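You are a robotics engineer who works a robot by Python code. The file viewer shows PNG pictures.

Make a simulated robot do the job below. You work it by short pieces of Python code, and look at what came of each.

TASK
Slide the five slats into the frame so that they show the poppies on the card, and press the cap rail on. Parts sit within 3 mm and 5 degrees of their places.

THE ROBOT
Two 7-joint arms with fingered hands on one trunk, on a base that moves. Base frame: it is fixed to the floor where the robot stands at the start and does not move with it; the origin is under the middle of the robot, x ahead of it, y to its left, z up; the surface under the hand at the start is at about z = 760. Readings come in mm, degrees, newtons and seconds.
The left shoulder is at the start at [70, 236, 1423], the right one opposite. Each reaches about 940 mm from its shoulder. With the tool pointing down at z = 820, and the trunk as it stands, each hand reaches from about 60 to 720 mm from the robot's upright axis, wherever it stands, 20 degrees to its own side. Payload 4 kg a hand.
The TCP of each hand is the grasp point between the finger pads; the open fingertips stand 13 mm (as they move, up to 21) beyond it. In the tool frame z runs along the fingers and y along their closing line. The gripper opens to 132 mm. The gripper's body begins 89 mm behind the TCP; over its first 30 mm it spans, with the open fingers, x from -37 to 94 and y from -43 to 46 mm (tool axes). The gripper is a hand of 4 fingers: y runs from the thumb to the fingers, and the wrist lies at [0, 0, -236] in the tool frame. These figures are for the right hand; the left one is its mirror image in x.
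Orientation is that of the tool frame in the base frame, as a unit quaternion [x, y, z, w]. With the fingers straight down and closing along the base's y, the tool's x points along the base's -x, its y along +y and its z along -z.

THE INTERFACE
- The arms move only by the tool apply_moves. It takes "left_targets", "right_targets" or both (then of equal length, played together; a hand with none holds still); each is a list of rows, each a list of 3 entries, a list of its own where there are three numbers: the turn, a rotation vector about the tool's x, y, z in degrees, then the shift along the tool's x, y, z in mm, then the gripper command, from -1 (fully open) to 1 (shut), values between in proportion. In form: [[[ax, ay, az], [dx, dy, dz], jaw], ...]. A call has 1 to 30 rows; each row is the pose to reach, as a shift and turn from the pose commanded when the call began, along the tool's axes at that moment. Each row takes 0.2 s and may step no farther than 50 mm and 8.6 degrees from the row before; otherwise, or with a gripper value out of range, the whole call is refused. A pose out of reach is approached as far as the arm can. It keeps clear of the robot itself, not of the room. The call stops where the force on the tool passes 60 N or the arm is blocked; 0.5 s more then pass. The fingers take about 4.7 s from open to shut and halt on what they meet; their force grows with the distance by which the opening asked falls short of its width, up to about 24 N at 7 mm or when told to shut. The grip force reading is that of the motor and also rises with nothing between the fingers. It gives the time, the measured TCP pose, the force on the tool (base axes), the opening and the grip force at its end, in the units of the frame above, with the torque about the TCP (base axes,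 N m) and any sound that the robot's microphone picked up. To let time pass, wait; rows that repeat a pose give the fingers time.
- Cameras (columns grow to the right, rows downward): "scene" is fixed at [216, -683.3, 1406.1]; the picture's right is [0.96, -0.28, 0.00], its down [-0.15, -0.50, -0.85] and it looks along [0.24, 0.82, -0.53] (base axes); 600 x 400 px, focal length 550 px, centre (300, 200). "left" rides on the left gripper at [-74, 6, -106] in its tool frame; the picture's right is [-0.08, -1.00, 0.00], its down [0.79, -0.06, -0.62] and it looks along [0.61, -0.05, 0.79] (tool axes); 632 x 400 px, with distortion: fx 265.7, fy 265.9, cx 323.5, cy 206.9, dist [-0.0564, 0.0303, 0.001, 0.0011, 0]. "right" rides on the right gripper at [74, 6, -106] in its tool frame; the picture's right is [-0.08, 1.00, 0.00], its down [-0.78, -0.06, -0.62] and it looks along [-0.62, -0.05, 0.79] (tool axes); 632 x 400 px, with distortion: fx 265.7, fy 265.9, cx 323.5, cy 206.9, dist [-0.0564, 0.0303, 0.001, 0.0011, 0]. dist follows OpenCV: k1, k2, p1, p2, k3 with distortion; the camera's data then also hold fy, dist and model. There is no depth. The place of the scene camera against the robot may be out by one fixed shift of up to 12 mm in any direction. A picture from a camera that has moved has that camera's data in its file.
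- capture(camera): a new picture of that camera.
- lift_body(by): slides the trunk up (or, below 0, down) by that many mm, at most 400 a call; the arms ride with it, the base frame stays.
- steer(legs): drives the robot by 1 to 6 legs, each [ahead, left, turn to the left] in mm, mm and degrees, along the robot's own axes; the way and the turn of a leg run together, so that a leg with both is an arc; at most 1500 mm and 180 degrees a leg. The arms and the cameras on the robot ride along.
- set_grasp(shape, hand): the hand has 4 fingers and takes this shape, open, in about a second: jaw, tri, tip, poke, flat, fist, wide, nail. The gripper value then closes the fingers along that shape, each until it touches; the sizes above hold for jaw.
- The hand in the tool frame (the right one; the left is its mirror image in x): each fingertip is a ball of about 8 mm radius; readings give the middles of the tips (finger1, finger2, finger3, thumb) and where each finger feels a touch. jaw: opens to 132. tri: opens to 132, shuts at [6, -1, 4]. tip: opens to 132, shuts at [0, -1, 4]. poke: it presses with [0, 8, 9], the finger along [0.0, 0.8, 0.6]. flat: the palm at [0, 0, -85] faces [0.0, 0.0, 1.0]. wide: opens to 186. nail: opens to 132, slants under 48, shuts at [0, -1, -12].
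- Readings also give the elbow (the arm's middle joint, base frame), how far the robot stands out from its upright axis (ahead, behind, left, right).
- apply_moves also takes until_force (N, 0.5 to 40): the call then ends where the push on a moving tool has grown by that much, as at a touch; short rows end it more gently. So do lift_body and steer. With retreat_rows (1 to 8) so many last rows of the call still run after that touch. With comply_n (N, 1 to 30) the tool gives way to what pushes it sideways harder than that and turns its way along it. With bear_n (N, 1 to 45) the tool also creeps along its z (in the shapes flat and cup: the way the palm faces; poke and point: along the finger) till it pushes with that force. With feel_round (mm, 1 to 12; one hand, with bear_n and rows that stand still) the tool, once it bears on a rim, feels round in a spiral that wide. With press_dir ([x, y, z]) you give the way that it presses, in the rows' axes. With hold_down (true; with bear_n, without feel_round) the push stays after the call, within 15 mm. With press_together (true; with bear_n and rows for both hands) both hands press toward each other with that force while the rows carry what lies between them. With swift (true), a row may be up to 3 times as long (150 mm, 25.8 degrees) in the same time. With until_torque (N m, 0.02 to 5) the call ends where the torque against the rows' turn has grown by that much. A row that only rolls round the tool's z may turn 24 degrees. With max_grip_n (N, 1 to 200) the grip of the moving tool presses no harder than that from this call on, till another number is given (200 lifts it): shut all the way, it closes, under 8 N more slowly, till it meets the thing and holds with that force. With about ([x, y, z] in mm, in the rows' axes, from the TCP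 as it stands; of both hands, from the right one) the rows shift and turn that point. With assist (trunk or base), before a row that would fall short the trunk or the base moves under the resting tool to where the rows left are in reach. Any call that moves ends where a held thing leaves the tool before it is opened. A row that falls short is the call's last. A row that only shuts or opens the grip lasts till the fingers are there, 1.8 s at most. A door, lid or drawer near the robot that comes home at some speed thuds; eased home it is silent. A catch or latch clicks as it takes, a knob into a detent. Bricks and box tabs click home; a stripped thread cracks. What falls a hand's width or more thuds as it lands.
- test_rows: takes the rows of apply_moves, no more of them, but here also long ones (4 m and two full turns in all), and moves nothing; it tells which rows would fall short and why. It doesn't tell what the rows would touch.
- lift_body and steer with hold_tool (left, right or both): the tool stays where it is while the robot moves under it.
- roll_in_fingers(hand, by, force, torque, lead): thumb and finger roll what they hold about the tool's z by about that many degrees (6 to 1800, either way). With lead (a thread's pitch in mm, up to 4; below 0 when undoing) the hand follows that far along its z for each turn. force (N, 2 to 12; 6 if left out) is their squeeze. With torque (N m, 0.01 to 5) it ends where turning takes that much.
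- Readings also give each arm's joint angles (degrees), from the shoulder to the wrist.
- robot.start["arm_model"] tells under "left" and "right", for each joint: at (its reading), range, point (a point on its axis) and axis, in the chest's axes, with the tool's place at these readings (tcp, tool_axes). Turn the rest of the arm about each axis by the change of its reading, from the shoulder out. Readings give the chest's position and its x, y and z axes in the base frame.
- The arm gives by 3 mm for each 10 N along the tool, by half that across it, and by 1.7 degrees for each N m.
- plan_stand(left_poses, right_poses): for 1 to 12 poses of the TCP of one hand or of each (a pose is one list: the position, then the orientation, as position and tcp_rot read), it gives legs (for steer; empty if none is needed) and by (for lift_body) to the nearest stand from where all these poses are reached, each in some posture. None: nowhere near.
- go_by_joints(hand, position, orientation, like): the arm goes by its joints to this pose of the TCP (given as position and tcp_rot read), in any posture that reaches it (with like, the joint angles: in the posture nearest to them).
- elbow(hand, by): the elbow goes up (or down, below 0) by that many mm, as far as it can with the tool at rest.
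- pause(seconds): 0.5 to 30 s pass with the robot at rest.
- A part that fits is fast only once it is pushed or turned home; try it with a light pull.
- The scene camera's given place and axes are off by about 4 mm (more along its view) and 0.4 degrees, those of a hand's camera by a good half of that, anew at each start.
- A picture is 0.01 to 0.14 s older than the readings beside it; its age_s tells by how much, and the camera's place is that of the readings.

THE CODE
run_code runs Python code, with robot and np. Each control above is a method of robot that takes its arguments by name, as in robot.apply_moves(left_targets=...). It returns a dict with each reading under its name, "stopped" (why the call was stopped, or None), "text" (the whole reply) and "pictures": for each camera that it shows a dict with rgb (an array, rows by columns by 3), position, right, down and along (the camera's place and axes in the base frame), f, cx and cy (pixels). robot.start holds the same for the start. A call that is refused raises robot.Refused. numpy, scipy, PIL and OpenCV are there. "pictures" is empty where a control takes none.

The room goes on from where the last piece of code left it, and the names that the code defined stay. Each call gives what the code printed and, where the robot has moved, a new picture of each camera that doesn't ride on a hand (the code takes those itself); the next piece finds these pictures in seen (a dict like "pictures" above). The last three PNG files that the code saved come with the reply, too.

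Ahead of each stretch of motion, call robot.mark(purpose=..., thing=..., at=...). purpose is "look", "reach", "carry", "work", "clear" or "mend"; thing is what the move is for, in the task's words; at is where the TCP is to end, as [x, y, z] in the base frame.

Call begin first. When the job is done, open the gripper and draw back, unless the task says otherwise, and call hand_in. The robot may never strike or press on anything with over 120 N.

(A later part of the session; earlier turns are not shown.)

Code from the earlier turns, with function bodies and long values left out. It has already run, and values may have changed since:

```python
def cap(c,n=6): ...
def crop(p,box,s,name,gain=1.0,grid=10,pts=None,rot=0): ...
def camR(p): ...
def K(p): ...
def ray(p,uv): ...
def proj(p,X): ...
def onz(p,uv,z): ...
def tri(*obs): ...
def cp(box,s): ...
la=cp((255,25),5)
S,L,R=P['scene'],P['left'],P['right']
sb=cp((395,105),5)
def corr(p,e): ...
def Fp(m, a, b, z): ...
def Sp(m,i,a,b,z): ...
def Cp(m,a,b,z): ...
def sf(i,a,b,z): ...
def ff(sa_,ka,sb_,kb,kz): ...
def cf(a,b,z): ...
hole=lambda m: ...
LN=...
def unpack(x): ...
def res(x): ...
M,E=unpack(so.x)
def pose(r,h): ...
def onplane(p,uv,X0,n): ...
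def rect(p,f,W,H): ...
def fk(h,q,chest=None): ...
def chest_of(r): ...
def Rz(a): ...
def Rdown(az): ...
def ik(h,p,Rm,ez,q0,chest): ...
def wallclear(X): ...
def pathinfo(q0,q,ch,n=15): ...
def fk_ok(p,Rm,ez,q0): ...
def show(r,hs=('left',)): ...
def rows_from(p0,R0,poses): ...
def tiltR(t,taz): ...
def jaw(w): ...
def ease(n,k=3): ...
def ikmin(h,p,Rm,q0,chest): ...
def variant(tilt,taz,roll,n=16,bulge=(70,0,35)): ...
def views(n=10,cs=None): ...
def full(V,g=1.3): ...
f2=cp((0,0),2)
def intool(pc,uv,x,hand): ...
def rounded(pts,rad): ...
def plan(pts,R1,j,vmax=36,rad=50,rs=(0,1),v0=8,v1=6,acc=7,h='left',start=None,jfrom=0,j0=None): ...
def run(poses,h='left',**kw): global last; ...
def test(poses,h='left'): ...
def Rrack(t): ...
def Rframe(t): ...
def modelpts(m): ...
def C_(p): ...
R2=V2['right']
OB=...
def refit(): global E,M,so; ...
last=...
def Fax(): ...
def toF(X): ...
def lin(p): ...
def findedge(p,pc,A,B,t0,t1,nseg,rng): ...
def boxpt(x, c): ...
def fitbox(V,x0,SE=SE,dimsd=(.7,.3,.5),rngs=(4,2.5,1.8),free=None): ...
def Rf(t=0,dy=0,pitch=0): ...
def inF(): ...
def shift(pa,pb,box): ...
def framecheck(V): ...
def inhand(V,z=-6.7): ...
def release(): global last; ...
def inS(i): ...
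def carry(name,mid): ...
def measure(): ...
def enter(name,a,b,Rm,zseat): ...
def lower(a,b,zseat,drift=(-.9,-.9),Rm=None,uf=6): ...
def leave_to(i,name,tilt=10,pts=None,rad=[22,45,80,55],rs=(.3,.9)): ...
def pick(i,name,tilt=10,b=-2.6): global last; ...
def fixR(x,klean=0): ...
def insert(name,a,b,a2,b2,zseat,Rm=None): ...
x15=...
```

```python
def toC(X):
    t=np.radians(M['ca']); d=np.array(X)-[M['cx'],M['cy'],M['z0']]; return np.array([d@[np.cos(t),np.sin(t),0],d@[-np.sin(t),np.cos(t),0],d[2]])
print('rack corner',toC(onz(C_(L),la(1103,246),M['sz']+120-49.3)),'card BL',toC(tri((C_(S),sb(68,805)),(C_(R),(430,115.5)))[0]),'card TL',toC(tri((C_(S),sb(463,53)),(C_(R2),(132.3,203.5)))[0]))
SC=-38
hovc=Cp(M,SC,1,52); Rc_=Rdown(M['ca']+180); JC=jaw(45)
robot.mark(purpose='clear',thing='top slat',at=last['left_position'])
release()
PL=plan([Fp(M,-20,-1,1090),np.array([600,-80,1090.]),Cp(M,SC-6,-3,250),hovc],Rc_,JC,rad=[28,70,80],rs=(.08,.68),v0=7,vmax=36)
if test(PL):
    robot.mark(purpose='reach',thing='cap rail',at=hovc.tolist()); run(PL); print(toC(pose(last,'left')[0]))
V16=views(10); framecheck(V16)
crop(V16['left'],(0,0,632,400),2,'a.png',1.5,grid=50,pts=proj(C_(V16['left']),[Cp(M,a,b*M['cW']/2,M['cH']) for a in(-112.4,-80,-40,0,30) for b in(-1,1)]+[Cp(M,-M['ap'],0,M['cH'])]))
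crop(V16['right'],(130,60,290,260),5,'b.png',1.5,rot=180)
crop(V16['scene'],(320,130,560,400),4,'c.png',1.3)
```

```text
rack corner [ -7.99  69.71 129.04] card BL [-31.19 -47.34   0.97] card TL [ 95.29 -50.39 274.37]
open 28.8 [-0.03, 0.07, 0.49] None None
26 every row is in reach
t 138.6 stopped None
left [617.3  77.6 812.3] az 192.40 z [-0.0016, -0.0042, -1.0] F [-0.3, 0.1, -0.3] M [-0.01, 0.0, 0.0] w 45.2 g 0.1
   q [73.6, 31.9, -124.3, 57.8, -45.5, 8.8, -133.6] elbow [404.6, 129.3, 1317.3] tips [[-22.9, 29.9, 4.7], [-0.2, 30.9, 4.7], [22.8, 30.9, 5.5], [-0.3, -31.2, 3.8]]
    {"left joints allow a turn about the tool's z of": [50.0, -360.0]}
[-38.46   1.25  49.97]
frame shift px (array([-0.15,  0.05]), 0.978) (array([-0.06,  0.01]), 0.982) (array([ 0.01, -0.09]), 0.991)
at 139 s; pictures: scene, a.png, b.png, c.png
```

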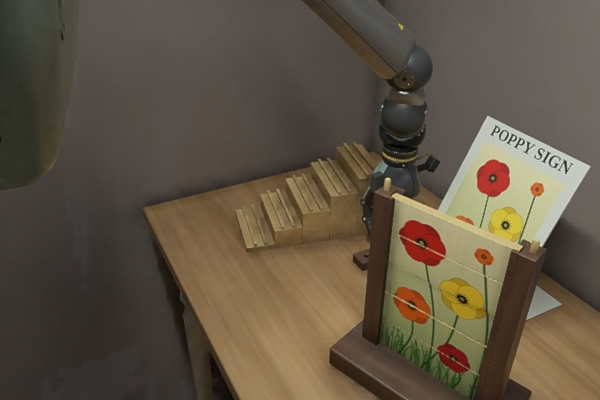

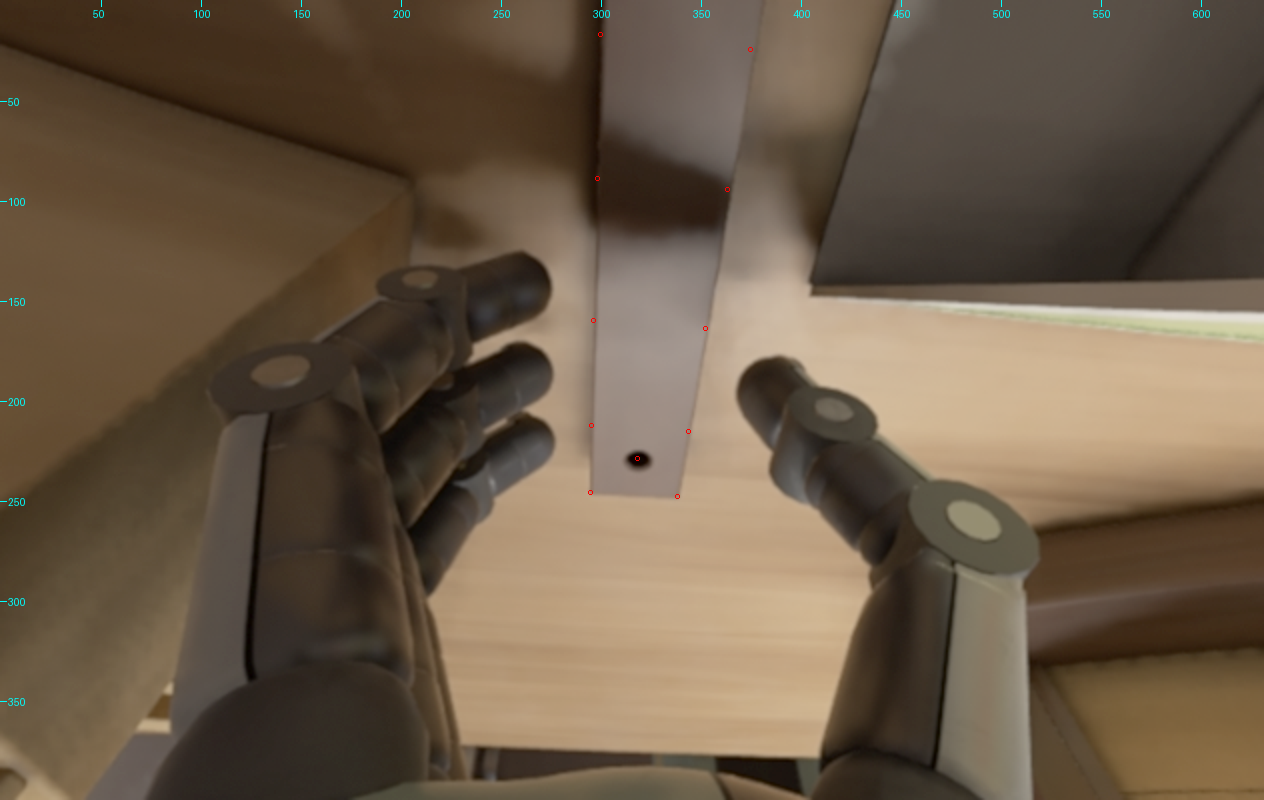

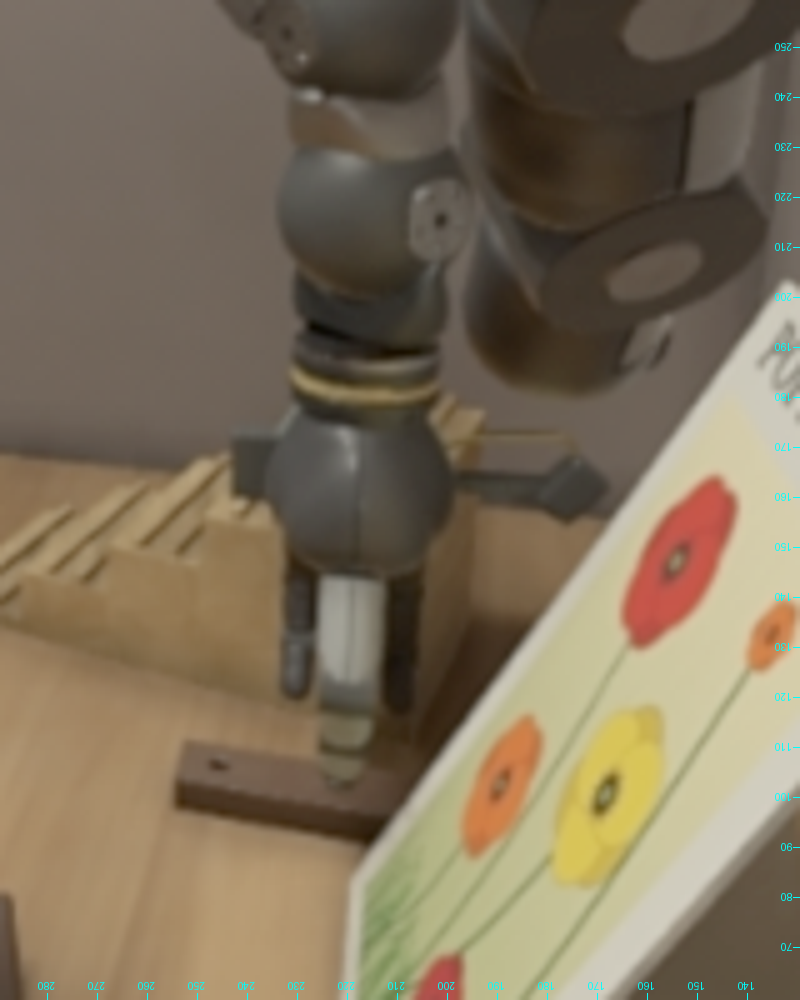

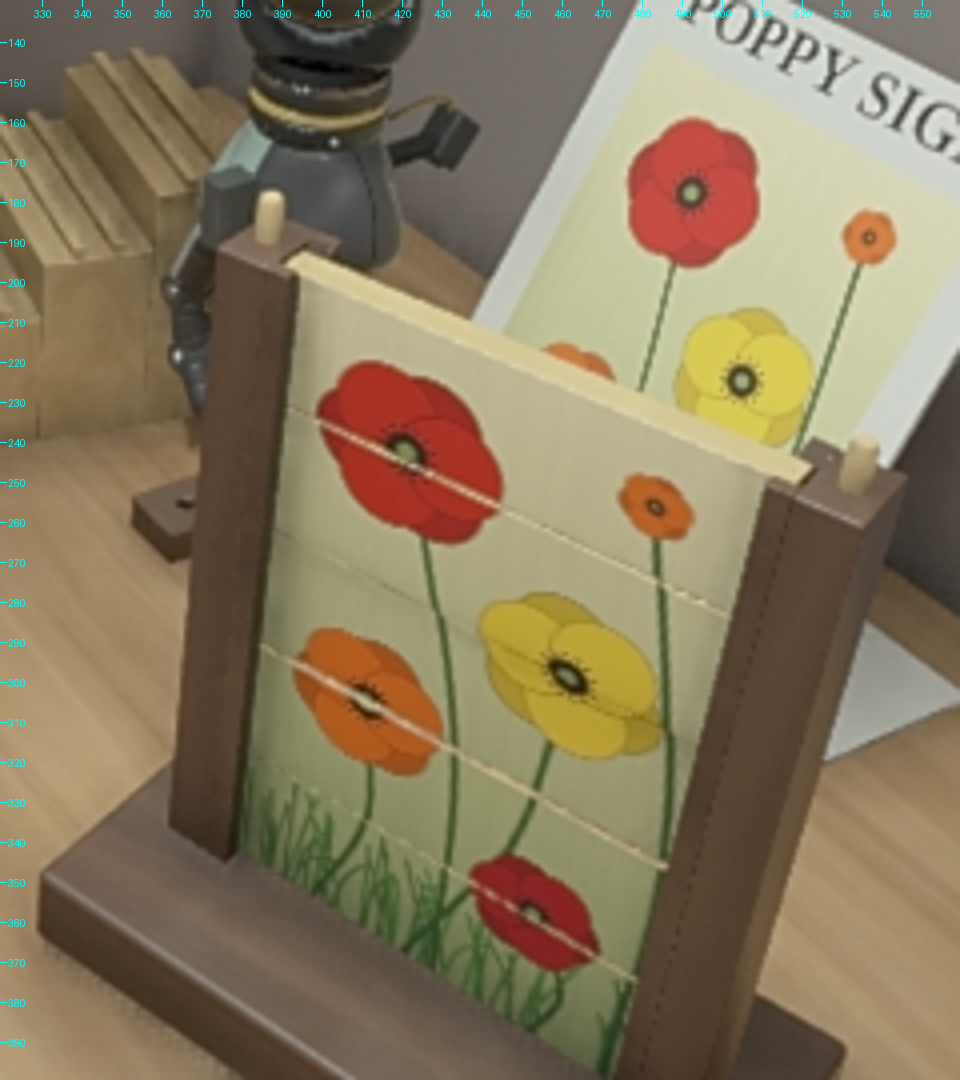

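```python
L16=V16['left']; pc=C_(L16)
for b in(-1,1):
    e=findedge(L16,pc,Cp(M,-110,b*M['cW']/2,M['cH']),Cp(M,28,b*M['cW']/2,M['cH']),0,1,6,3)
    print(np.array([toC(onz(pc,uv,M['z0']+M['cH']))[1] for uv in e]))
    for uv in e: LN.append((L16,tuple(uv),cf(-1,b,1),cf(1,b,1)))
def darkblob(p,uv,r):
    x0,y0=int(uv[0]-r),int(uv[1]-r); g=lin(p)[y0:y0+2*r+2,x0:x0+2*r+2].mean(2); bg=np.median(np.r_[g[0],g[-1],g[:,0],g[:,-1]])
    w=np.clip((bg*.8-g)/(bg*.5),0,1); Y,X=np.mgrid[:g.shape[0],:g.shape[1]]
    return np.array([(w*X).sum()/w.sum()+x0,(w*Y).sum()/w.sum()+y0]),w.sum(1).max()
uv,wd=darkblob(L16,(318.5,229),9); print(uv,wd,toC(onz(pc,uv,M['z0']+M['cH'])),np.linalg.norm(onz(pc,uv+[wd/2,0],777)-onz(pc,uv-[wd/2,0],777)))
OB+=[(L16,uv,hole),(L16,f2(590,493),cf(-1,1,1)),(L16,f2(679,498),cf(-1,-1,1))]
Mold,Eold=dict(M),dict(E); refit()
for k in M:
    if k not in('cx','cy','ca','cL','cW','cH','z0'): M[k]=Mold[k]
E=Eold
g=Cp(M,-39,.8,15.2)
robot.mark(purpose='reach',thing='cap rail',at=g.tolist())
run(plan([Cp(M,-39,.8,35),g],pose(last,'left')[1],JC,vmax=8,rad=5,v1=2,acc=2),until_force=4); print(toC(pose(last,'left')[0]))
V17=views(6,['left']); crop(V17['left'],(0,0,632,400),2,'a.png',1.5,grid=50)
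```

```text
[-17.64 -17.82 -17.93 -17.91 -17.86 -17.2 ]
[16.91 15.6  15.45 15.35 16.56 15.56]
[318.77 229.9 ] 14.544424048800023 [-94.89  -0.55  14.56] 10.421902310398925
fx 537.52(0.32), fy -219.33(0.23), fa 120.77(0.06), zt 1045.72(0.82), zb 794.60(0.99), z0 762.58(1.10), ain 76.41(0.15), ag 83.92(0.20), aout 102.66(0.16), b 14.67(0.10), w 7.43(0.53), ap 94.15(0.21), zp 1061.25(0.86), BL 123.27(0.30), BW 62.74(0.30), sx 386.23(0.34), sy 226.36(0.37), sa 88.64(0.08), sz 820.42(0.98), pitch 55.00(0.10), step 30.00(0.11), sL 165.11(0.31), sT 11.53(0.14), sH 48.60(0.36), cx 654.98(0.33), cy 84.10(0.22), ca 12.34(0.13), cL 225.00(0.72), cW 33.51(0.30), cH 14.64(0.68)
{'scene': array([ 0.09,  6.01,  9.89,  0.12, -0.08, -0.32]), 'left': array([-0.56, -0.51,  0.02,  0.25,  0.23, -0.09]), 'right': array([ 0.27, -0.38,  0.35, -0.15,  0.02, -0.15])} 0.7808304283285397 2.8666090808490026
t 140.5 stopped None
left [618.3  76.  778.2] az 192.52 z [-0.0016, -0.0042, -1.0] F [-0.2, -0.4, 0.5] M [0.01, -0.02, 0.04] w 45.2 g 0.1
   q [68.9, 27.6, -125.0, 49.2, -42.7, 11.5, -134.8] elbow [404.9, 104.7, 1289.9] tips [[-22.9, 29.9, 4.7], [-0.2, 30.9, 4.7], [22.8, 30.9, 5.5], [-0.3, -31.2, 3.8]]
    {"left joints allow a turn about the tool's z of": [50.0, -360.0]}
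[-37.56  -0.08  15.62]
at 141 s; pictures: scene, a.png
```

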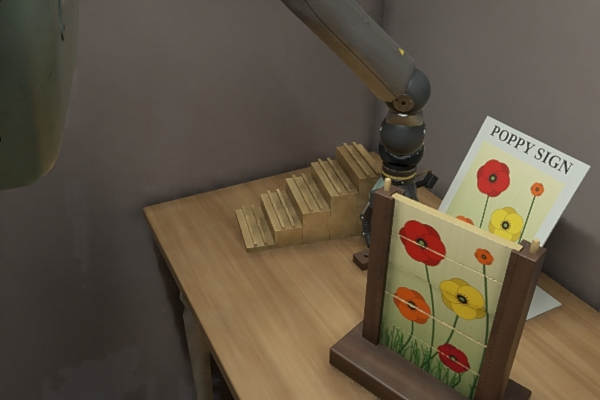

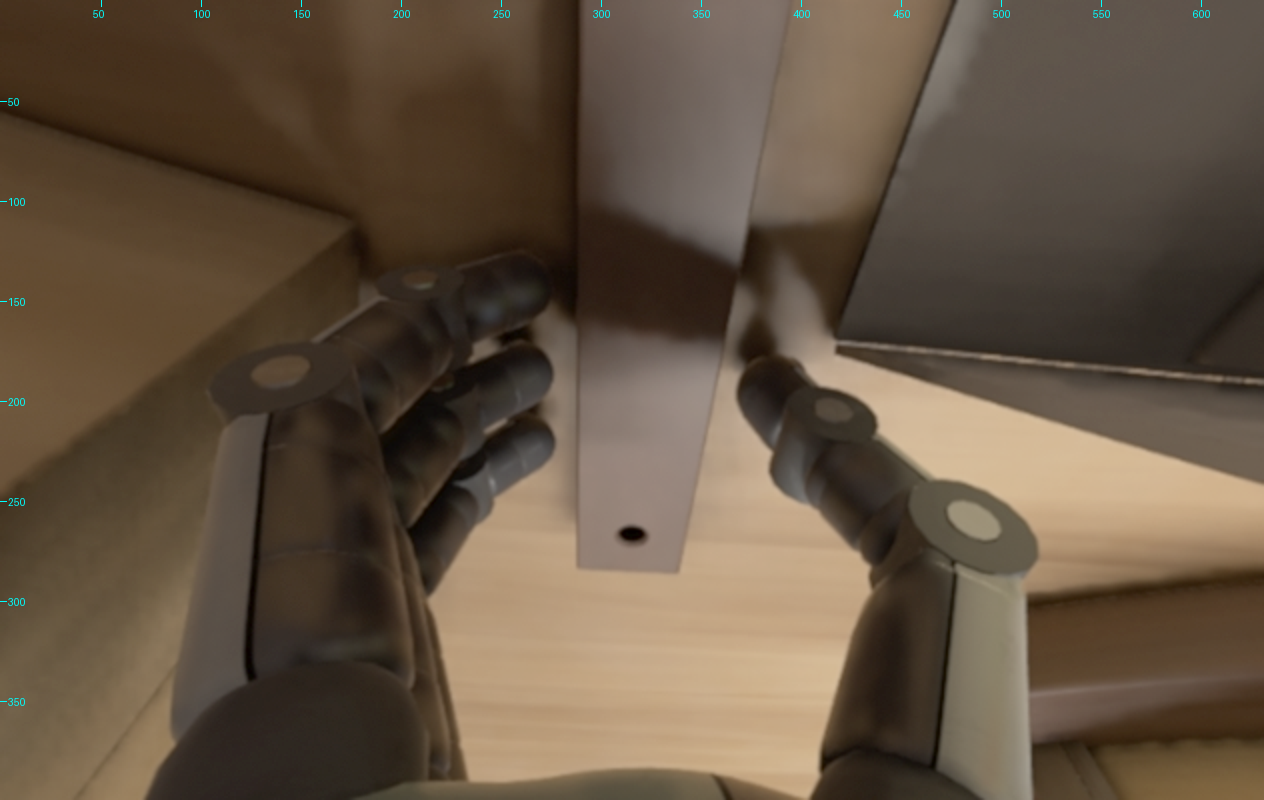

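```python
last=robot.apply_moves(left_targets=[[[0,0,0],[0,0,1.6],jaw(40)],[[0,0,0],[0,0,1.6],1]],max_grip_n=18); show(last); print(toC(pose(last,'left')[0]))
V18=views(12,['left']); crop(V18['left'],(0,0,632,400),2,'a.png',1.5,grid=50); crop(V18['left'],(280,240,350,295),12,'b.png',2.2)
```

```text
t 142.3 stopped None
left [617.9  75.7 777.2] az 192.40 z [-0.0016, -0.0042, -1.0] F [0.1, 0.5, 0.9] M [0.01, 0.02, -0.04] w 30.0 g 17.8
   q [68.7, 27.5, -125.1, 48.9, -42.6, 11.6, -134.8] elbow [406.2, 109.3, 1290.5] tips [[-23.1, 21.4, 5.0], [-1.1, 21.7, 5.0], [22.8, 21.9, 5.2], [0.2, -25.1, 3.3]]
    {'left_touch': [[-22.8, 16.4, 5.2], [0.1, 16.0, 5.3], [23.0, 16.6, 5.5], [0.1, -18.0, 2.7]], "left joints allow a turn about the tool's z of": [50.0, -360.0]}
[-38.02  -0.29  14.62]
at 142 s; pictures: scene, a.png, b.png
```

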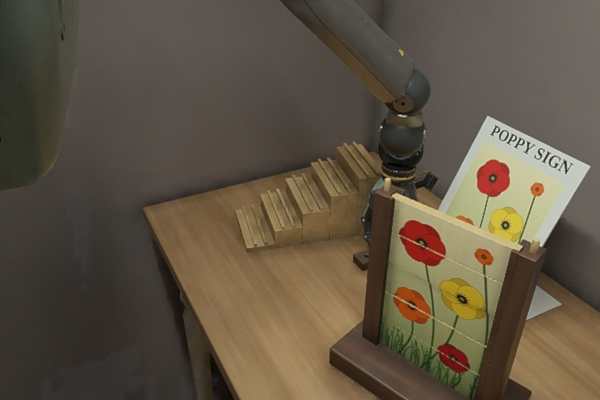

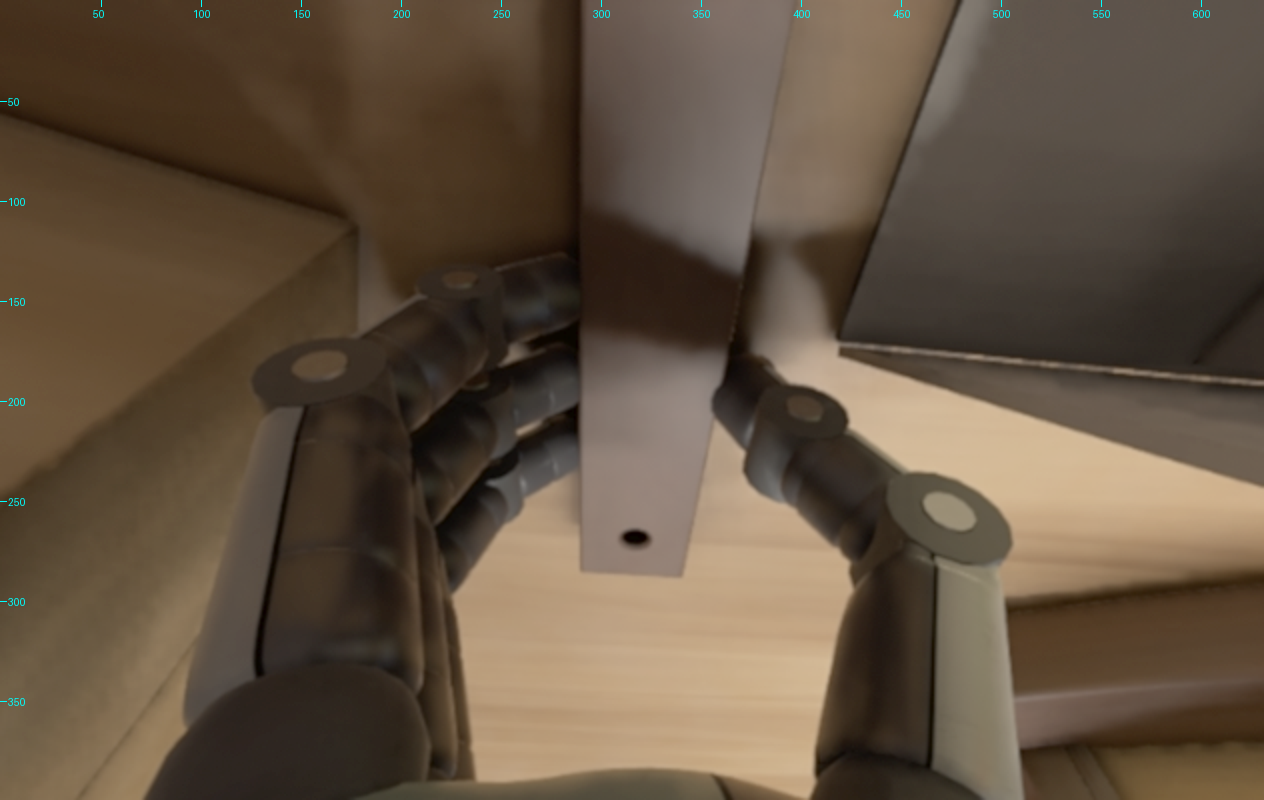

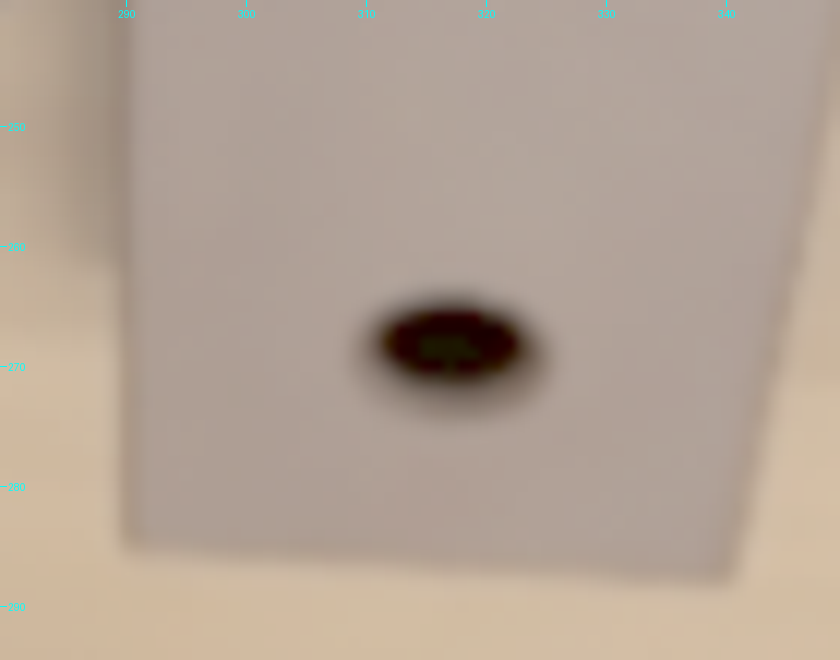

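```python
p0,_=pose(last,'left'); hv=Fp(M,-38,-.9,1089)
PL=plan([p0+[-2,1,300],np.array([585,-100,1118.]),hv+[0,0,26],hv],Rf(0,0),1,rad=[90,70,26],rs=(.27,.86),v0=4,acc=5,vmax=34)
if test(PL):
    robot.mark(purpose='carry',thing='cap rail',at=hv.tolist()); run(PL); inF()
V19=views(12); framecheck(V19)
crop(V19['left'],(240,0,440,330),3,'a.png',1.5,grid=20); crop(V19['scene'],(360,135,570,280),6,'b.png',1.6); crop(V19['right'],(295,130,385,240),9,'c.png',1.6)
```

```text
28 every row is in reach
t 148.9 stopped None
left [ 556.5 -253.1 1087.4] az 300.41 z [-0.0022, 0.0082, -1.0] F [-0.3, 0.4, -0.8] M [-0.04, -0.05, -0.03] w 29.9 g 17.9
   q [103.9, 9.7, -112.1, 93.9, -69.8, 12.2, 24.2] elbow [452.5, 0.8, 1492.6] tips [[-23.1, 21.4, 5.0], [0.6, 21.7, 4.9], [22.8, 20.9, 4.8], [0.2, -25.1, 3.3]]
    {'left_touch': [[-22.5, 16.1, 5.6], [-0.2, 16.4, 5.2], [23.3, 15.3, 5.4], [-0.1, -18.1, 2.6]], "left joints allow a turn about the tool's z of": [210.0, -150.0]}
TCP [ -38.72   -1.03 1087.4 ] box [ -92.97   -1.62 1203.96] cam [  54.33   -6.73 1209.15] touch [[-22.5, 16.1, 5.6], [-0.2, 16.4, 5.2], [23.3, 15.3, 5.4], [-0.1, -18.1, 2.6]] None
frame shift px (array([-0.2 , -0.02]), 0.977) (array([-0.06, -0.1 ]), 0.979) (array([-0.29,  0.53]), 0.316)
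at 149 s; pictures: scene, a.png, b.png, c.png
```

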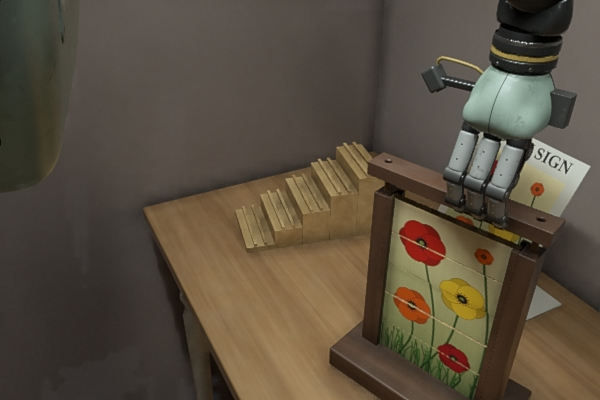

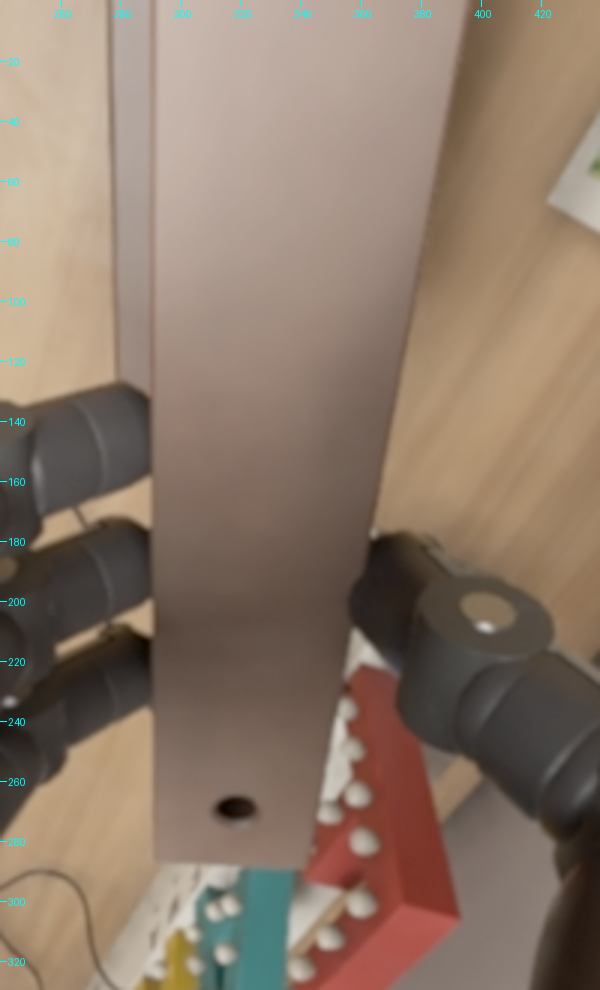

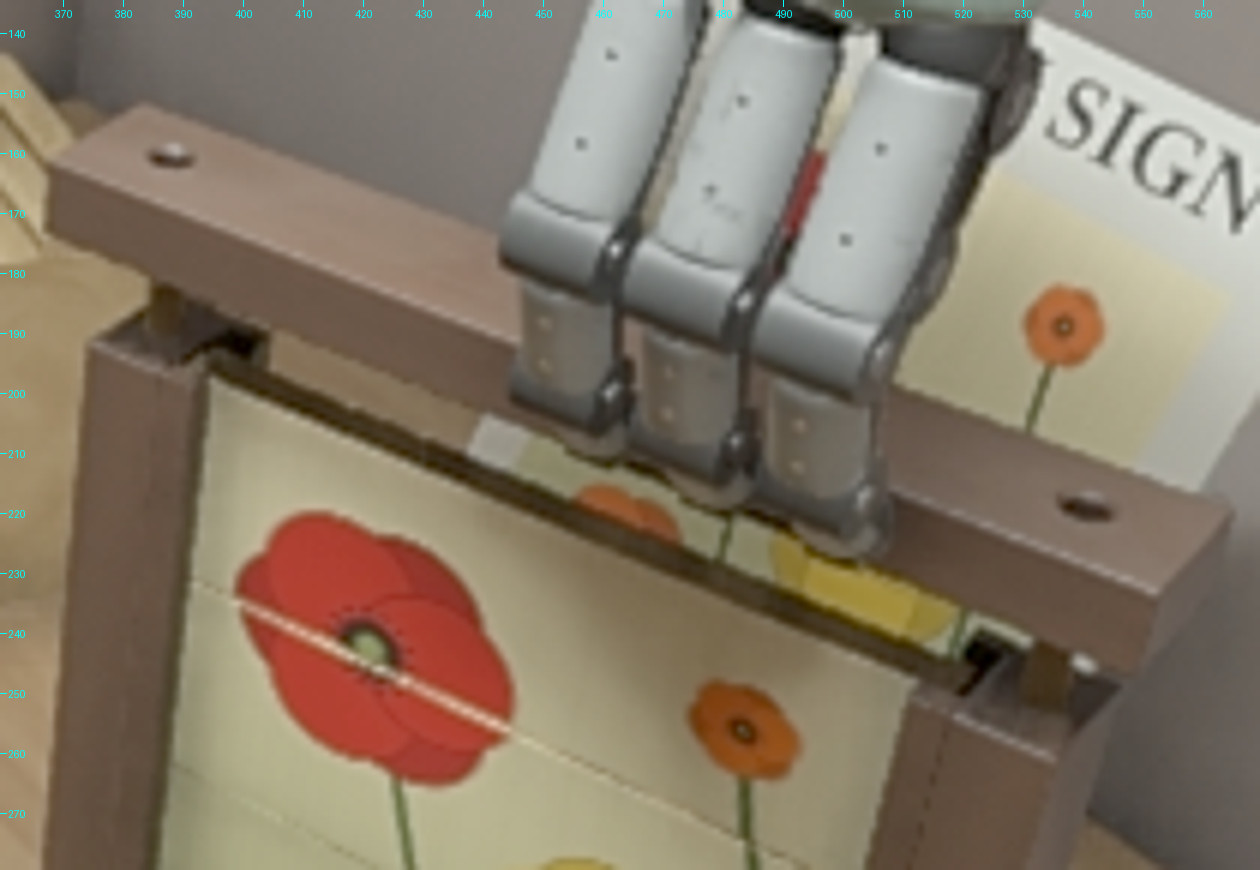

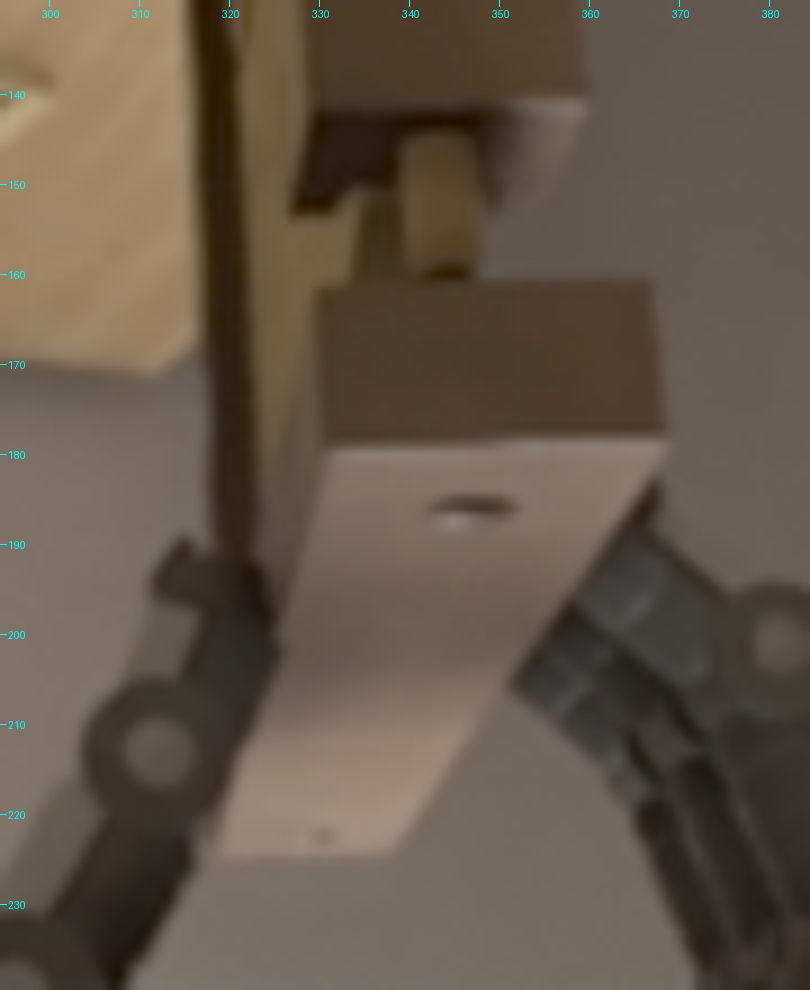

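```python
CE={'scene':[((1,-1,-1),(1,-1,1),.25,.8,1),((1,-1,1),(1,1,1),.2,.8,2),((1,1,1),(-1,1,1),.03,.33,3),((1,1,1),(-1,1,1),.78,.98,2),((1,-1,-1),(-1,-1,-1),.015,.08,1),((1,-1,-1),(-1,-1,-1),.26,.46,2),((1,-1,-1),(-1,-1,-1),.83,.9,1),((1,-1,1),(-1,-1,1),.04,.42,3),((1,-1,1),(-1,-1,1),.82,.98,2),((-1,-1,1),(-1,1,1),.2,.8,2)],
    'right':[((-1,-1,-1),(-1,-1,1),.2,.8,2),((-1,-1,1),(-1,1,1),.1,.9,3),((-1,-1,-1),(-1,1,-1),.08,.42,2),((1,-1,1),(1,1,1),.15,.85,2),((1,-1,1),(-1,-1,1),.05,.5,3),((1,1,1),(-1,1,1),.15,.55,2),((1,1,1),(-1,1,1),.75,.95,2)],
    'left':[((1,-1,1),(-1,-1,1),.38,.99,6),((1,1,1),(-1,1,1),.38,.62,3),((1,1,1),(-1,1,1),.82,.98,2),((-1,-1,1),(-1,1,1),.1,.9,2)]}
def capfit(V,x0):
    x,ob,fun=fitbox(V,x0,SE=CE,dimsd=(1,.5,1),rngs=(3,2,1.5))
    print([(c[0],round(r,1)) for (c,e,uv),r in zip(ob,fun.tolist())])
    for s in(1,-1): print('hole bottom',toF(boxpt(x,(s*94.05*2/x[6],0,-1))))
    return x,ob
t=toF(pose(last,'left')[0]); x19,ob=capfit(V19,[t[0]+38,t[1]+.9,t[2]-8,-1,0,0,225,33.6,15.5])
for c in('scene','right'): print(c,'hole tops px',proj(C_(V19[c]),[boxpt(x19,(s*94.05*2/x19[6],0,1)) for s in(1,-1)]))
b19=cp((360,135),6);c19=cp((295,130),9); print('seen',b19(171,155),b19(1086,506),c19(316,836),c19(472,512))
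# registration of the posts in the right picture and first scene picture
def postcheck(p,edges):
    pc=C_(p)
    for n,A,B in edges:
        o=[]
        for uv in findedge(p,pc,A,B,0,1,2,2):
            c,d=ray(pc,uv); nn=np.cross(B-A,d); nn/=np.linalg.norm(nn); o.append(((c-A)@nn*nn)@Fax())
        print(n,np.mean(o,0))
ao,bb,zt=M['aout'],M['b'],M['zt']
postcheck(V19['right'],[('R front',Fp(M,-ao,-bb,zt-4),Fp(M,-ao,-bb,zt-40)),('R back',Fp(M,-ao,bb,zt-4),Fp(M,-ao,bb,zt-40)),('top',Fp(M,-ao,-13,zt),Fp(M,-ao,-6,zt))])
for p in (V16['scene'],V16['right']):
  for s in(1,-1):
    P_=Fp(M,s*M['ap'],0,zt); d=P_-p['position']; n=np.cross(d,[0,0,1]); n/=np.linalg.norm(n)
    postcheck(p,[(p['cam']+' peg%d side%d'%(s,k),P_+k*4*n+[0,0,4],P_+k*4*n+[0,0,13]) for k in(1,-1)])
```

```text
fit a 1.34 b -0.79 z 1077.67 lean -1.45 pitch -0.27 yaw -0.11 L 225.7 T 33.5 H 16.9 rms 1.3 n 46
[('s', 0.5), ('s', -0.3), ('s', -0.1), ('s', 0.1), ('s', 0.5), ('s', 0.3), ('s', -0.2), ('s', -0.0), ('s', 0.2), ('s', 0.3), ('s', 0.7), ('s', -0.4), ('s', -0.2), ('s', 0.1), ('s', -0.1), ('s', 0.3), ('s', 0.2), ('s', 0.1), ('s', 0.1), ('r', 2.6), ('r', 2.9), ('r', -0.2), ('r', 0.2), ('r', -0.1), ('r', -0.4), ('r', 0.1), ('r', -3.4), ('r', -1.5), ('r', -0.4), ('r', -0.8), ('r', -0.9), ('r', -1.6), ('r', -0.1), ('r', -1.2), ('r', -0.9), ('l', 1.9), ('l', 2.0), ('l', 2.6), ('l', 2.7), ('l', 2.8), ('l', 1.6), ('l', 1.7), ('l', 1.7), ('l', 1.7), ('l', 2.5), ('l', 2.3)]
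hole bottom [  95.35   -0.75 1068.79]
hole bottom [ -92.75   -0.41 1069.66]
scene hole tops px [[387.8  161.3 ]
 [540.26 219.32]]
right hole tops px [[329.51 222.12]
 [347.69 185.62]]
seen (388.0, 160.33333333333334) (540.5, 218.83333333333331) (329.6111111111111, 222.38888888888889) (346.94444444444446, 186.38888888888889)
R front [0.23 0.94 0.  ]
R back [0.17 1.46 0.  ]
top [-0.27 -0.   -0.51]
scene peg1 side1 [ 0.38 -0.24  0.  ]
scene peg1 side-1 [-0.03  0.02  0.  ]
scene peg-1 side1 [ 0.23 -0.06  0.  ]
scene peg-1 side-1 [ 0.02 -0.    0.  ]
right peg1 side1 [-0.1  -1.11  0.  ]
right peg1 side-1 [-0.06 -0.47  0.  ]
numpy/_core/fromnumeric.py:3860: RuntimeWarning: Mean of empty slice.
  return _methods._mean(a, axis=axis, dtype=dtype,
numpy/_core/_methods.py:144: RuntimeWarning: invalid value encountered in scalar divide
  ret = ret.dtype.type(ret / rcount)
right peg-1 side1 nan
right peg-1 side-1 [0.12 0.65 0.  ]
at 149 s; pictures: none, as the robot has not moved
```

```python
def registered(V,db,dz):
    W=dict(V); p=dict(V['right']); p['position']=p['position']-Fax()@[0,db,dz]; W['right']=p; return W
W=registered(V19,1.2,-.5)
postcheck(W['right'],[('R front',Fp(M,-ao,-bb,zt-4),Fp(M,-ao,-bb,zt-40)),('R back',Fp(M,-ao,bb,zt-4),Fp(M,-ao,bb,zt-40)),('top',Fp(M,-ao,-13,zt),Fp(M,-ao,-6,zt)),('L back',Fp(M,ao,bb,zt-25),Fp(M,ao,bb,zt-50))])
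xa,_=capfit({c:W[c] for c in('scene','right')},x19)
xb,ob=capfit(W,x19)
pc=C_(V19['left'])
for z in (1086,1087): print('left cam hole',toF(onz(pc,(317.8,269.8),z)),'corners',toF(onz(pc,(290.8,286.5),z)),toF(onz(pc,(341.5,289.5),z)))
crop(W['scene'],(360,135,570,280),6,'b.png',1.6,pts=[uv for c,e,uv in ob if c=='scene']); crop(W['right'],(295,130,385,240),9,'c.png',1.6,pts=[uv for c,e,uv in ob if c=='right'])
```

```text
R front [-0.05 -0.19  0.  ]
R back [0.03 0.28 0.  ]
top [-0.09 -0.   -0.17]
L back [-0.04 -0.7   0.  ]
fit a 0.97 b -1.65 z 1078.24 lean -1.58 pitch -0.20 yaw -0.24 L 225.1 T 33.3 H 16.9 rms 0.7 n 35
[('s', 0.5), ('s', -0.1), ('s', 0.2), ('s', 0.1), ('s', 0.5), ('s', 0.4), ('s', 0.0), ('s', 0.2), ('s', 0.2), ('s', 0.3), ('s', 0.8), ('s', -0.2), ('s', -0.1), ('s', 0.2), ('s', 0.0), ('s', 0.5), ('s', 0.5), ('s', 0.3), ('s', 0.5), ('r', 0.4), ('r', 0.7), ('r', -0.5), ('r', -0.1), ('r', -0.2), ('r', -0.7), ('r', -0.2), ('r', -3.2), ('r', -1.2), ('r', -0.1), ('r', -0.1), ('r', -0.1), ('r', -1.5), ('r', 0.2), ('r', -0.1), ('r', 0.4)]
hole bottom [  94.99   -1.81 1069.45]
hole bottom [ -93.1    -1.03 1070.12]
fit a 0.89 b -1.74 z 1078.29 lean -1.52 pitch -0.24 yaw -0.18 L 225.3 T 33.4 H 16.9 rms 0.77 n 48
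[('s', 0.6), ('s', -0.2), ('s', 0.2), ('s', 0.2), ('s', 0.5), ('s', 0.4), ('s', 0.0), ('s', 0.2), ('s', 0.1), ('s', 0.3), ('s', 0.7), ('s', -0.3), ('s', -0.2), ('s', 0.2), ('s', -0.1), ('s', 0.5), ('s', 0.4), ('s', -0.0), ('s', 0.1), ('r', 1.3), ('r', 1.6), ('r', -0.2), ('r', 0.1), ('r', -0.1), ('r', -0.5), ('r', -0.1), ('r', -3.3), ('r', -1.3), ('r', -0.2), ('r', -0.4), ('r', -0.4), ('r', -1.4), ('r', 0.2), ('r', -0.5), ('r', -0.1), ('l', -0.1), ('l', 0.1), ('l', 1.0), ('l', 0.8), ('l', 1.0), ('l', 1.1), ('l', 1.3), ('l', -0.1), ('l', 0.1), ('l', 0.1), ('l', 0.2), ('l', 1.3), ('l', 1.0)]
hole bottom [  94.91   -1.8  1069.43]
hole bottom [ -93.19   -1.22 1070.24]
left cam hole [ -95.49   -2.07 1086.  ] corners [-113.72  -18.71 1086.  ] [-114.63   14.91 1086.  ]
left cam hole [ -94.27   -2.13 1087.  ] corners [-112.32  -18.62 1087.  ] [-113.23   14.68 1087.  ]
at 149 s; pictures: b.png, c.png
```

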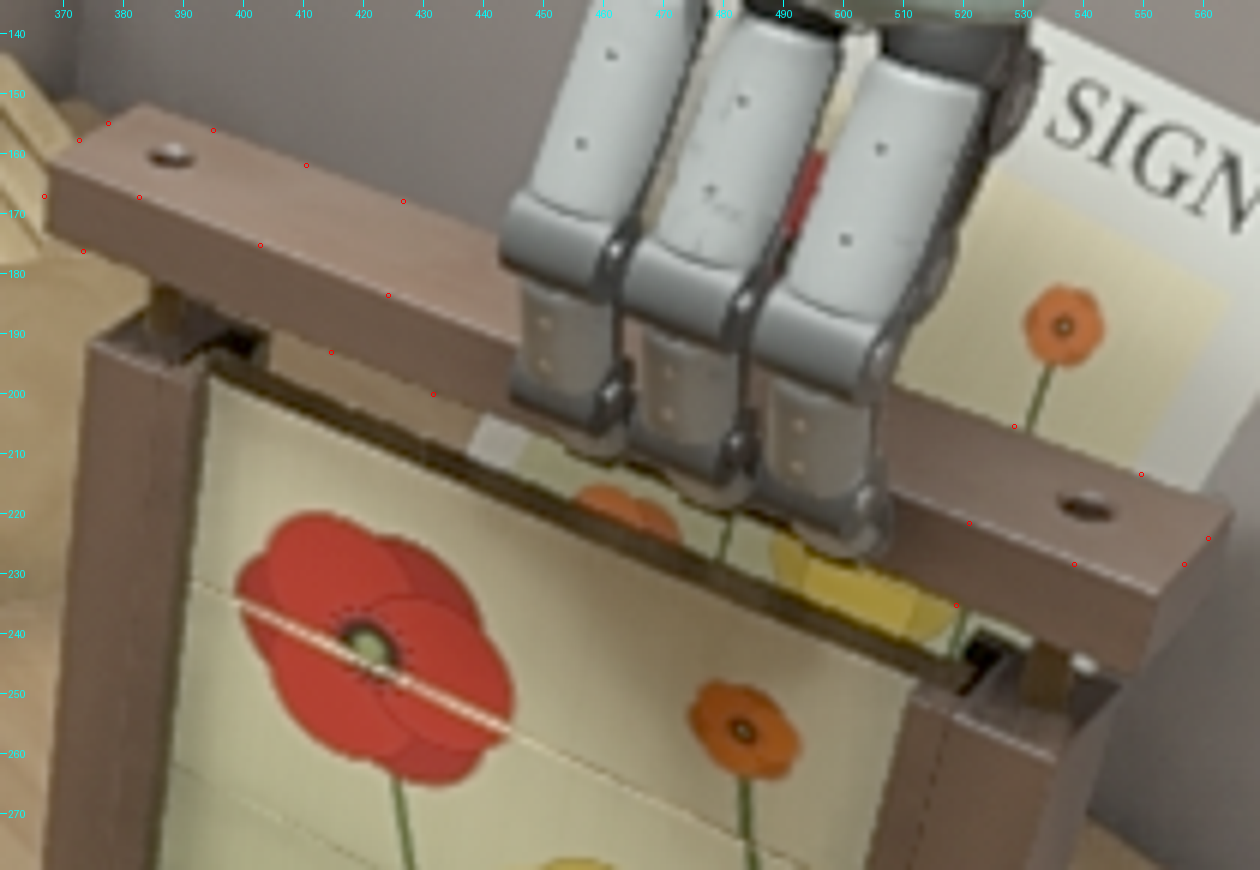

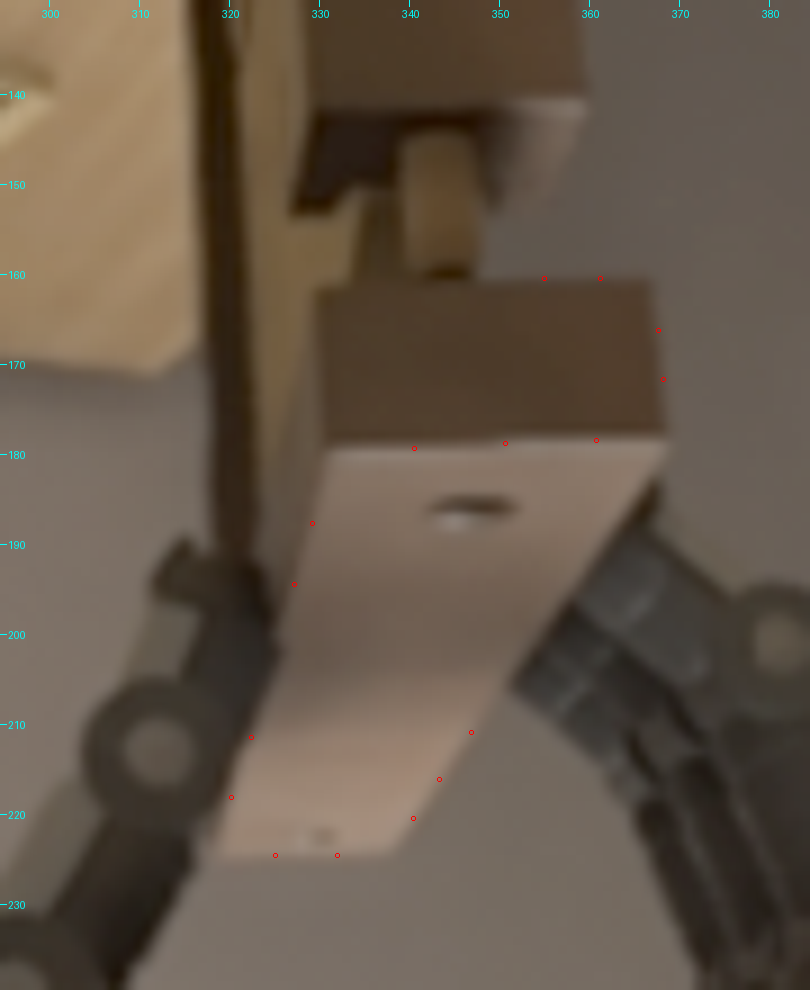

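```python
t=toF(pose(last,'left')[0])
robot.mark(purpose='carry',thing='cap rail',at=Fp(M,t[0]-.8,t[1]+1.7,1074).tolist())
run(plan([Fp(M,t[0]-.8,t[1]+1.7,t[2]-5)],fixR(xb,.8),1,vmax=3,v0=2,v1=2)); inF()
def capmeasure(x0):
    V=views(10); p=V['right']; pc=C_(p); o=[]
    for A,B in [(Fp(M,-ao,-bb,zt-6),Fp(M,-ao,-bb,zt-40)),(Fp(M,-ao,bb,zt-6),Fp(M,-ao,bb,zt-40))]:
        for uv in findedge(p,pc,A,B,0,1,2,2):
            c,d=ray(pc,uv); nn=np.cross(B-A,d); nn/=np.linalg.norm(nn); o.append((((c-A)@nn*nn)@Fax())[1])
    print('reg',np.mean(o)); W=registered(V,np.mean(o),-.5); framecheck(V)
    x,ob=capfit(W,x0)
    crop(W['scene'],(360,135,570,280),6,'b.png',1.6); crop(W['right'],(295,120,385,240),8,'c.png',1.6,rot=180); crop(W['left'],(240,120,440,330),4,'a.png',1.6,grid=20)
    return W,x
x0=xb.copy(); x0[:3]+=toF(pose(last,'left')[0])-t; x0[3:6]=0
V20,x20=capmeasure(x0)
```

```text
t 149.8 stopped None
left [ 557.7 -254.  1081.3] az 300.35 z [-0.0231, 0.004, -0.9997] F [-0.1, -0.4, 0.5] M [-0.04, 0.0, 0.02] w 29.9 g 17.8
   q [103.2, 9.6, -112.4, 92.5, -69.6, 13.2, 22.9] elbow [455.0, -3.6, 1488.7] tips [[-23.1, 21.4, 5.0], [0.6, 21.7, 4.9], [22.8, 20.9, 4.8], [0.2, -25.1, 3.3]]
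    {'left_touch': [[-23.6, 16.3, 4.7], [0.4, 15.9, 5.3], [23.4, 14.7, 4.5], [0.1, -17.3, 2.8]], "left joints allow a turn about the tool's z of": [210.0, -150.0]}
TCP [ -40.1    -0.46 1081.3 ] box [ -95.18    1.24 1197.46] cam [  52.08   -3.62 1203.8 ] touch [[-23.6, 16.3, 4.7], [0.4, 15.9, 5.3], [23.4, 14.7, 4.5], [0.1, -17.3, 2.8]] None
reg 1.1035688786652282
frame shift px (array([-0.2 , -0.02]), 0.977) (array([-0.12, -0.08]), 0.981) (array([-0.76, -0.29]), 0.183)
fit a 1.14 b 0.37 z 1073.25 lean -0.17 pitch 0.08 yaw -0.13 L 225.2 T 33.4 H 17.2 rms 1.05 n 48
[('s', 0.6), ('s', -0.1), ('s', -0.0), ('s', 0.5), ('s', 0.8), ('s', 0.7), ('s', 0.8), ('s', 0.8), ('s', -0.3), ('s', 0.2), ('s', 0.1), ('s', -0.5), ('s', -0.0), ('s', 0.2), ('s', 1.0), ('s', 1.0), ('s', 1.0), ('s', 0.2), ('s', -0.2), ('r', 0.8), ('r', 1.2), ('r', -1.4), ('r', -0.8), ('r', -0.2), ('r', -0.5), ('r', 3.0), ('r', -3.0), ('r', -2.0), ('r', -0.2), ('r', 0.1), ('r', -0.1), ('r', -0.4), ('r', -0.3), ('r', -0.0), ('r', 0.5), ('l', -0.3), ('l', -0.2), ('l', 0.7), ('l', 0.4), ('l', 0.6), ('l', 0.6), ('l', 0.3), ('l', -1.0), ('l', -0.9), ('l', -1.0), ('l', -0.7), ('l', 3.1), ('l', 3.0)]
hole bottom [  95.2     0.18 1064.78]
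hole bottom [ -92.9     0.61 1064.52]
at 150 s; pictures: scene, b.png, c.png, a.png
```

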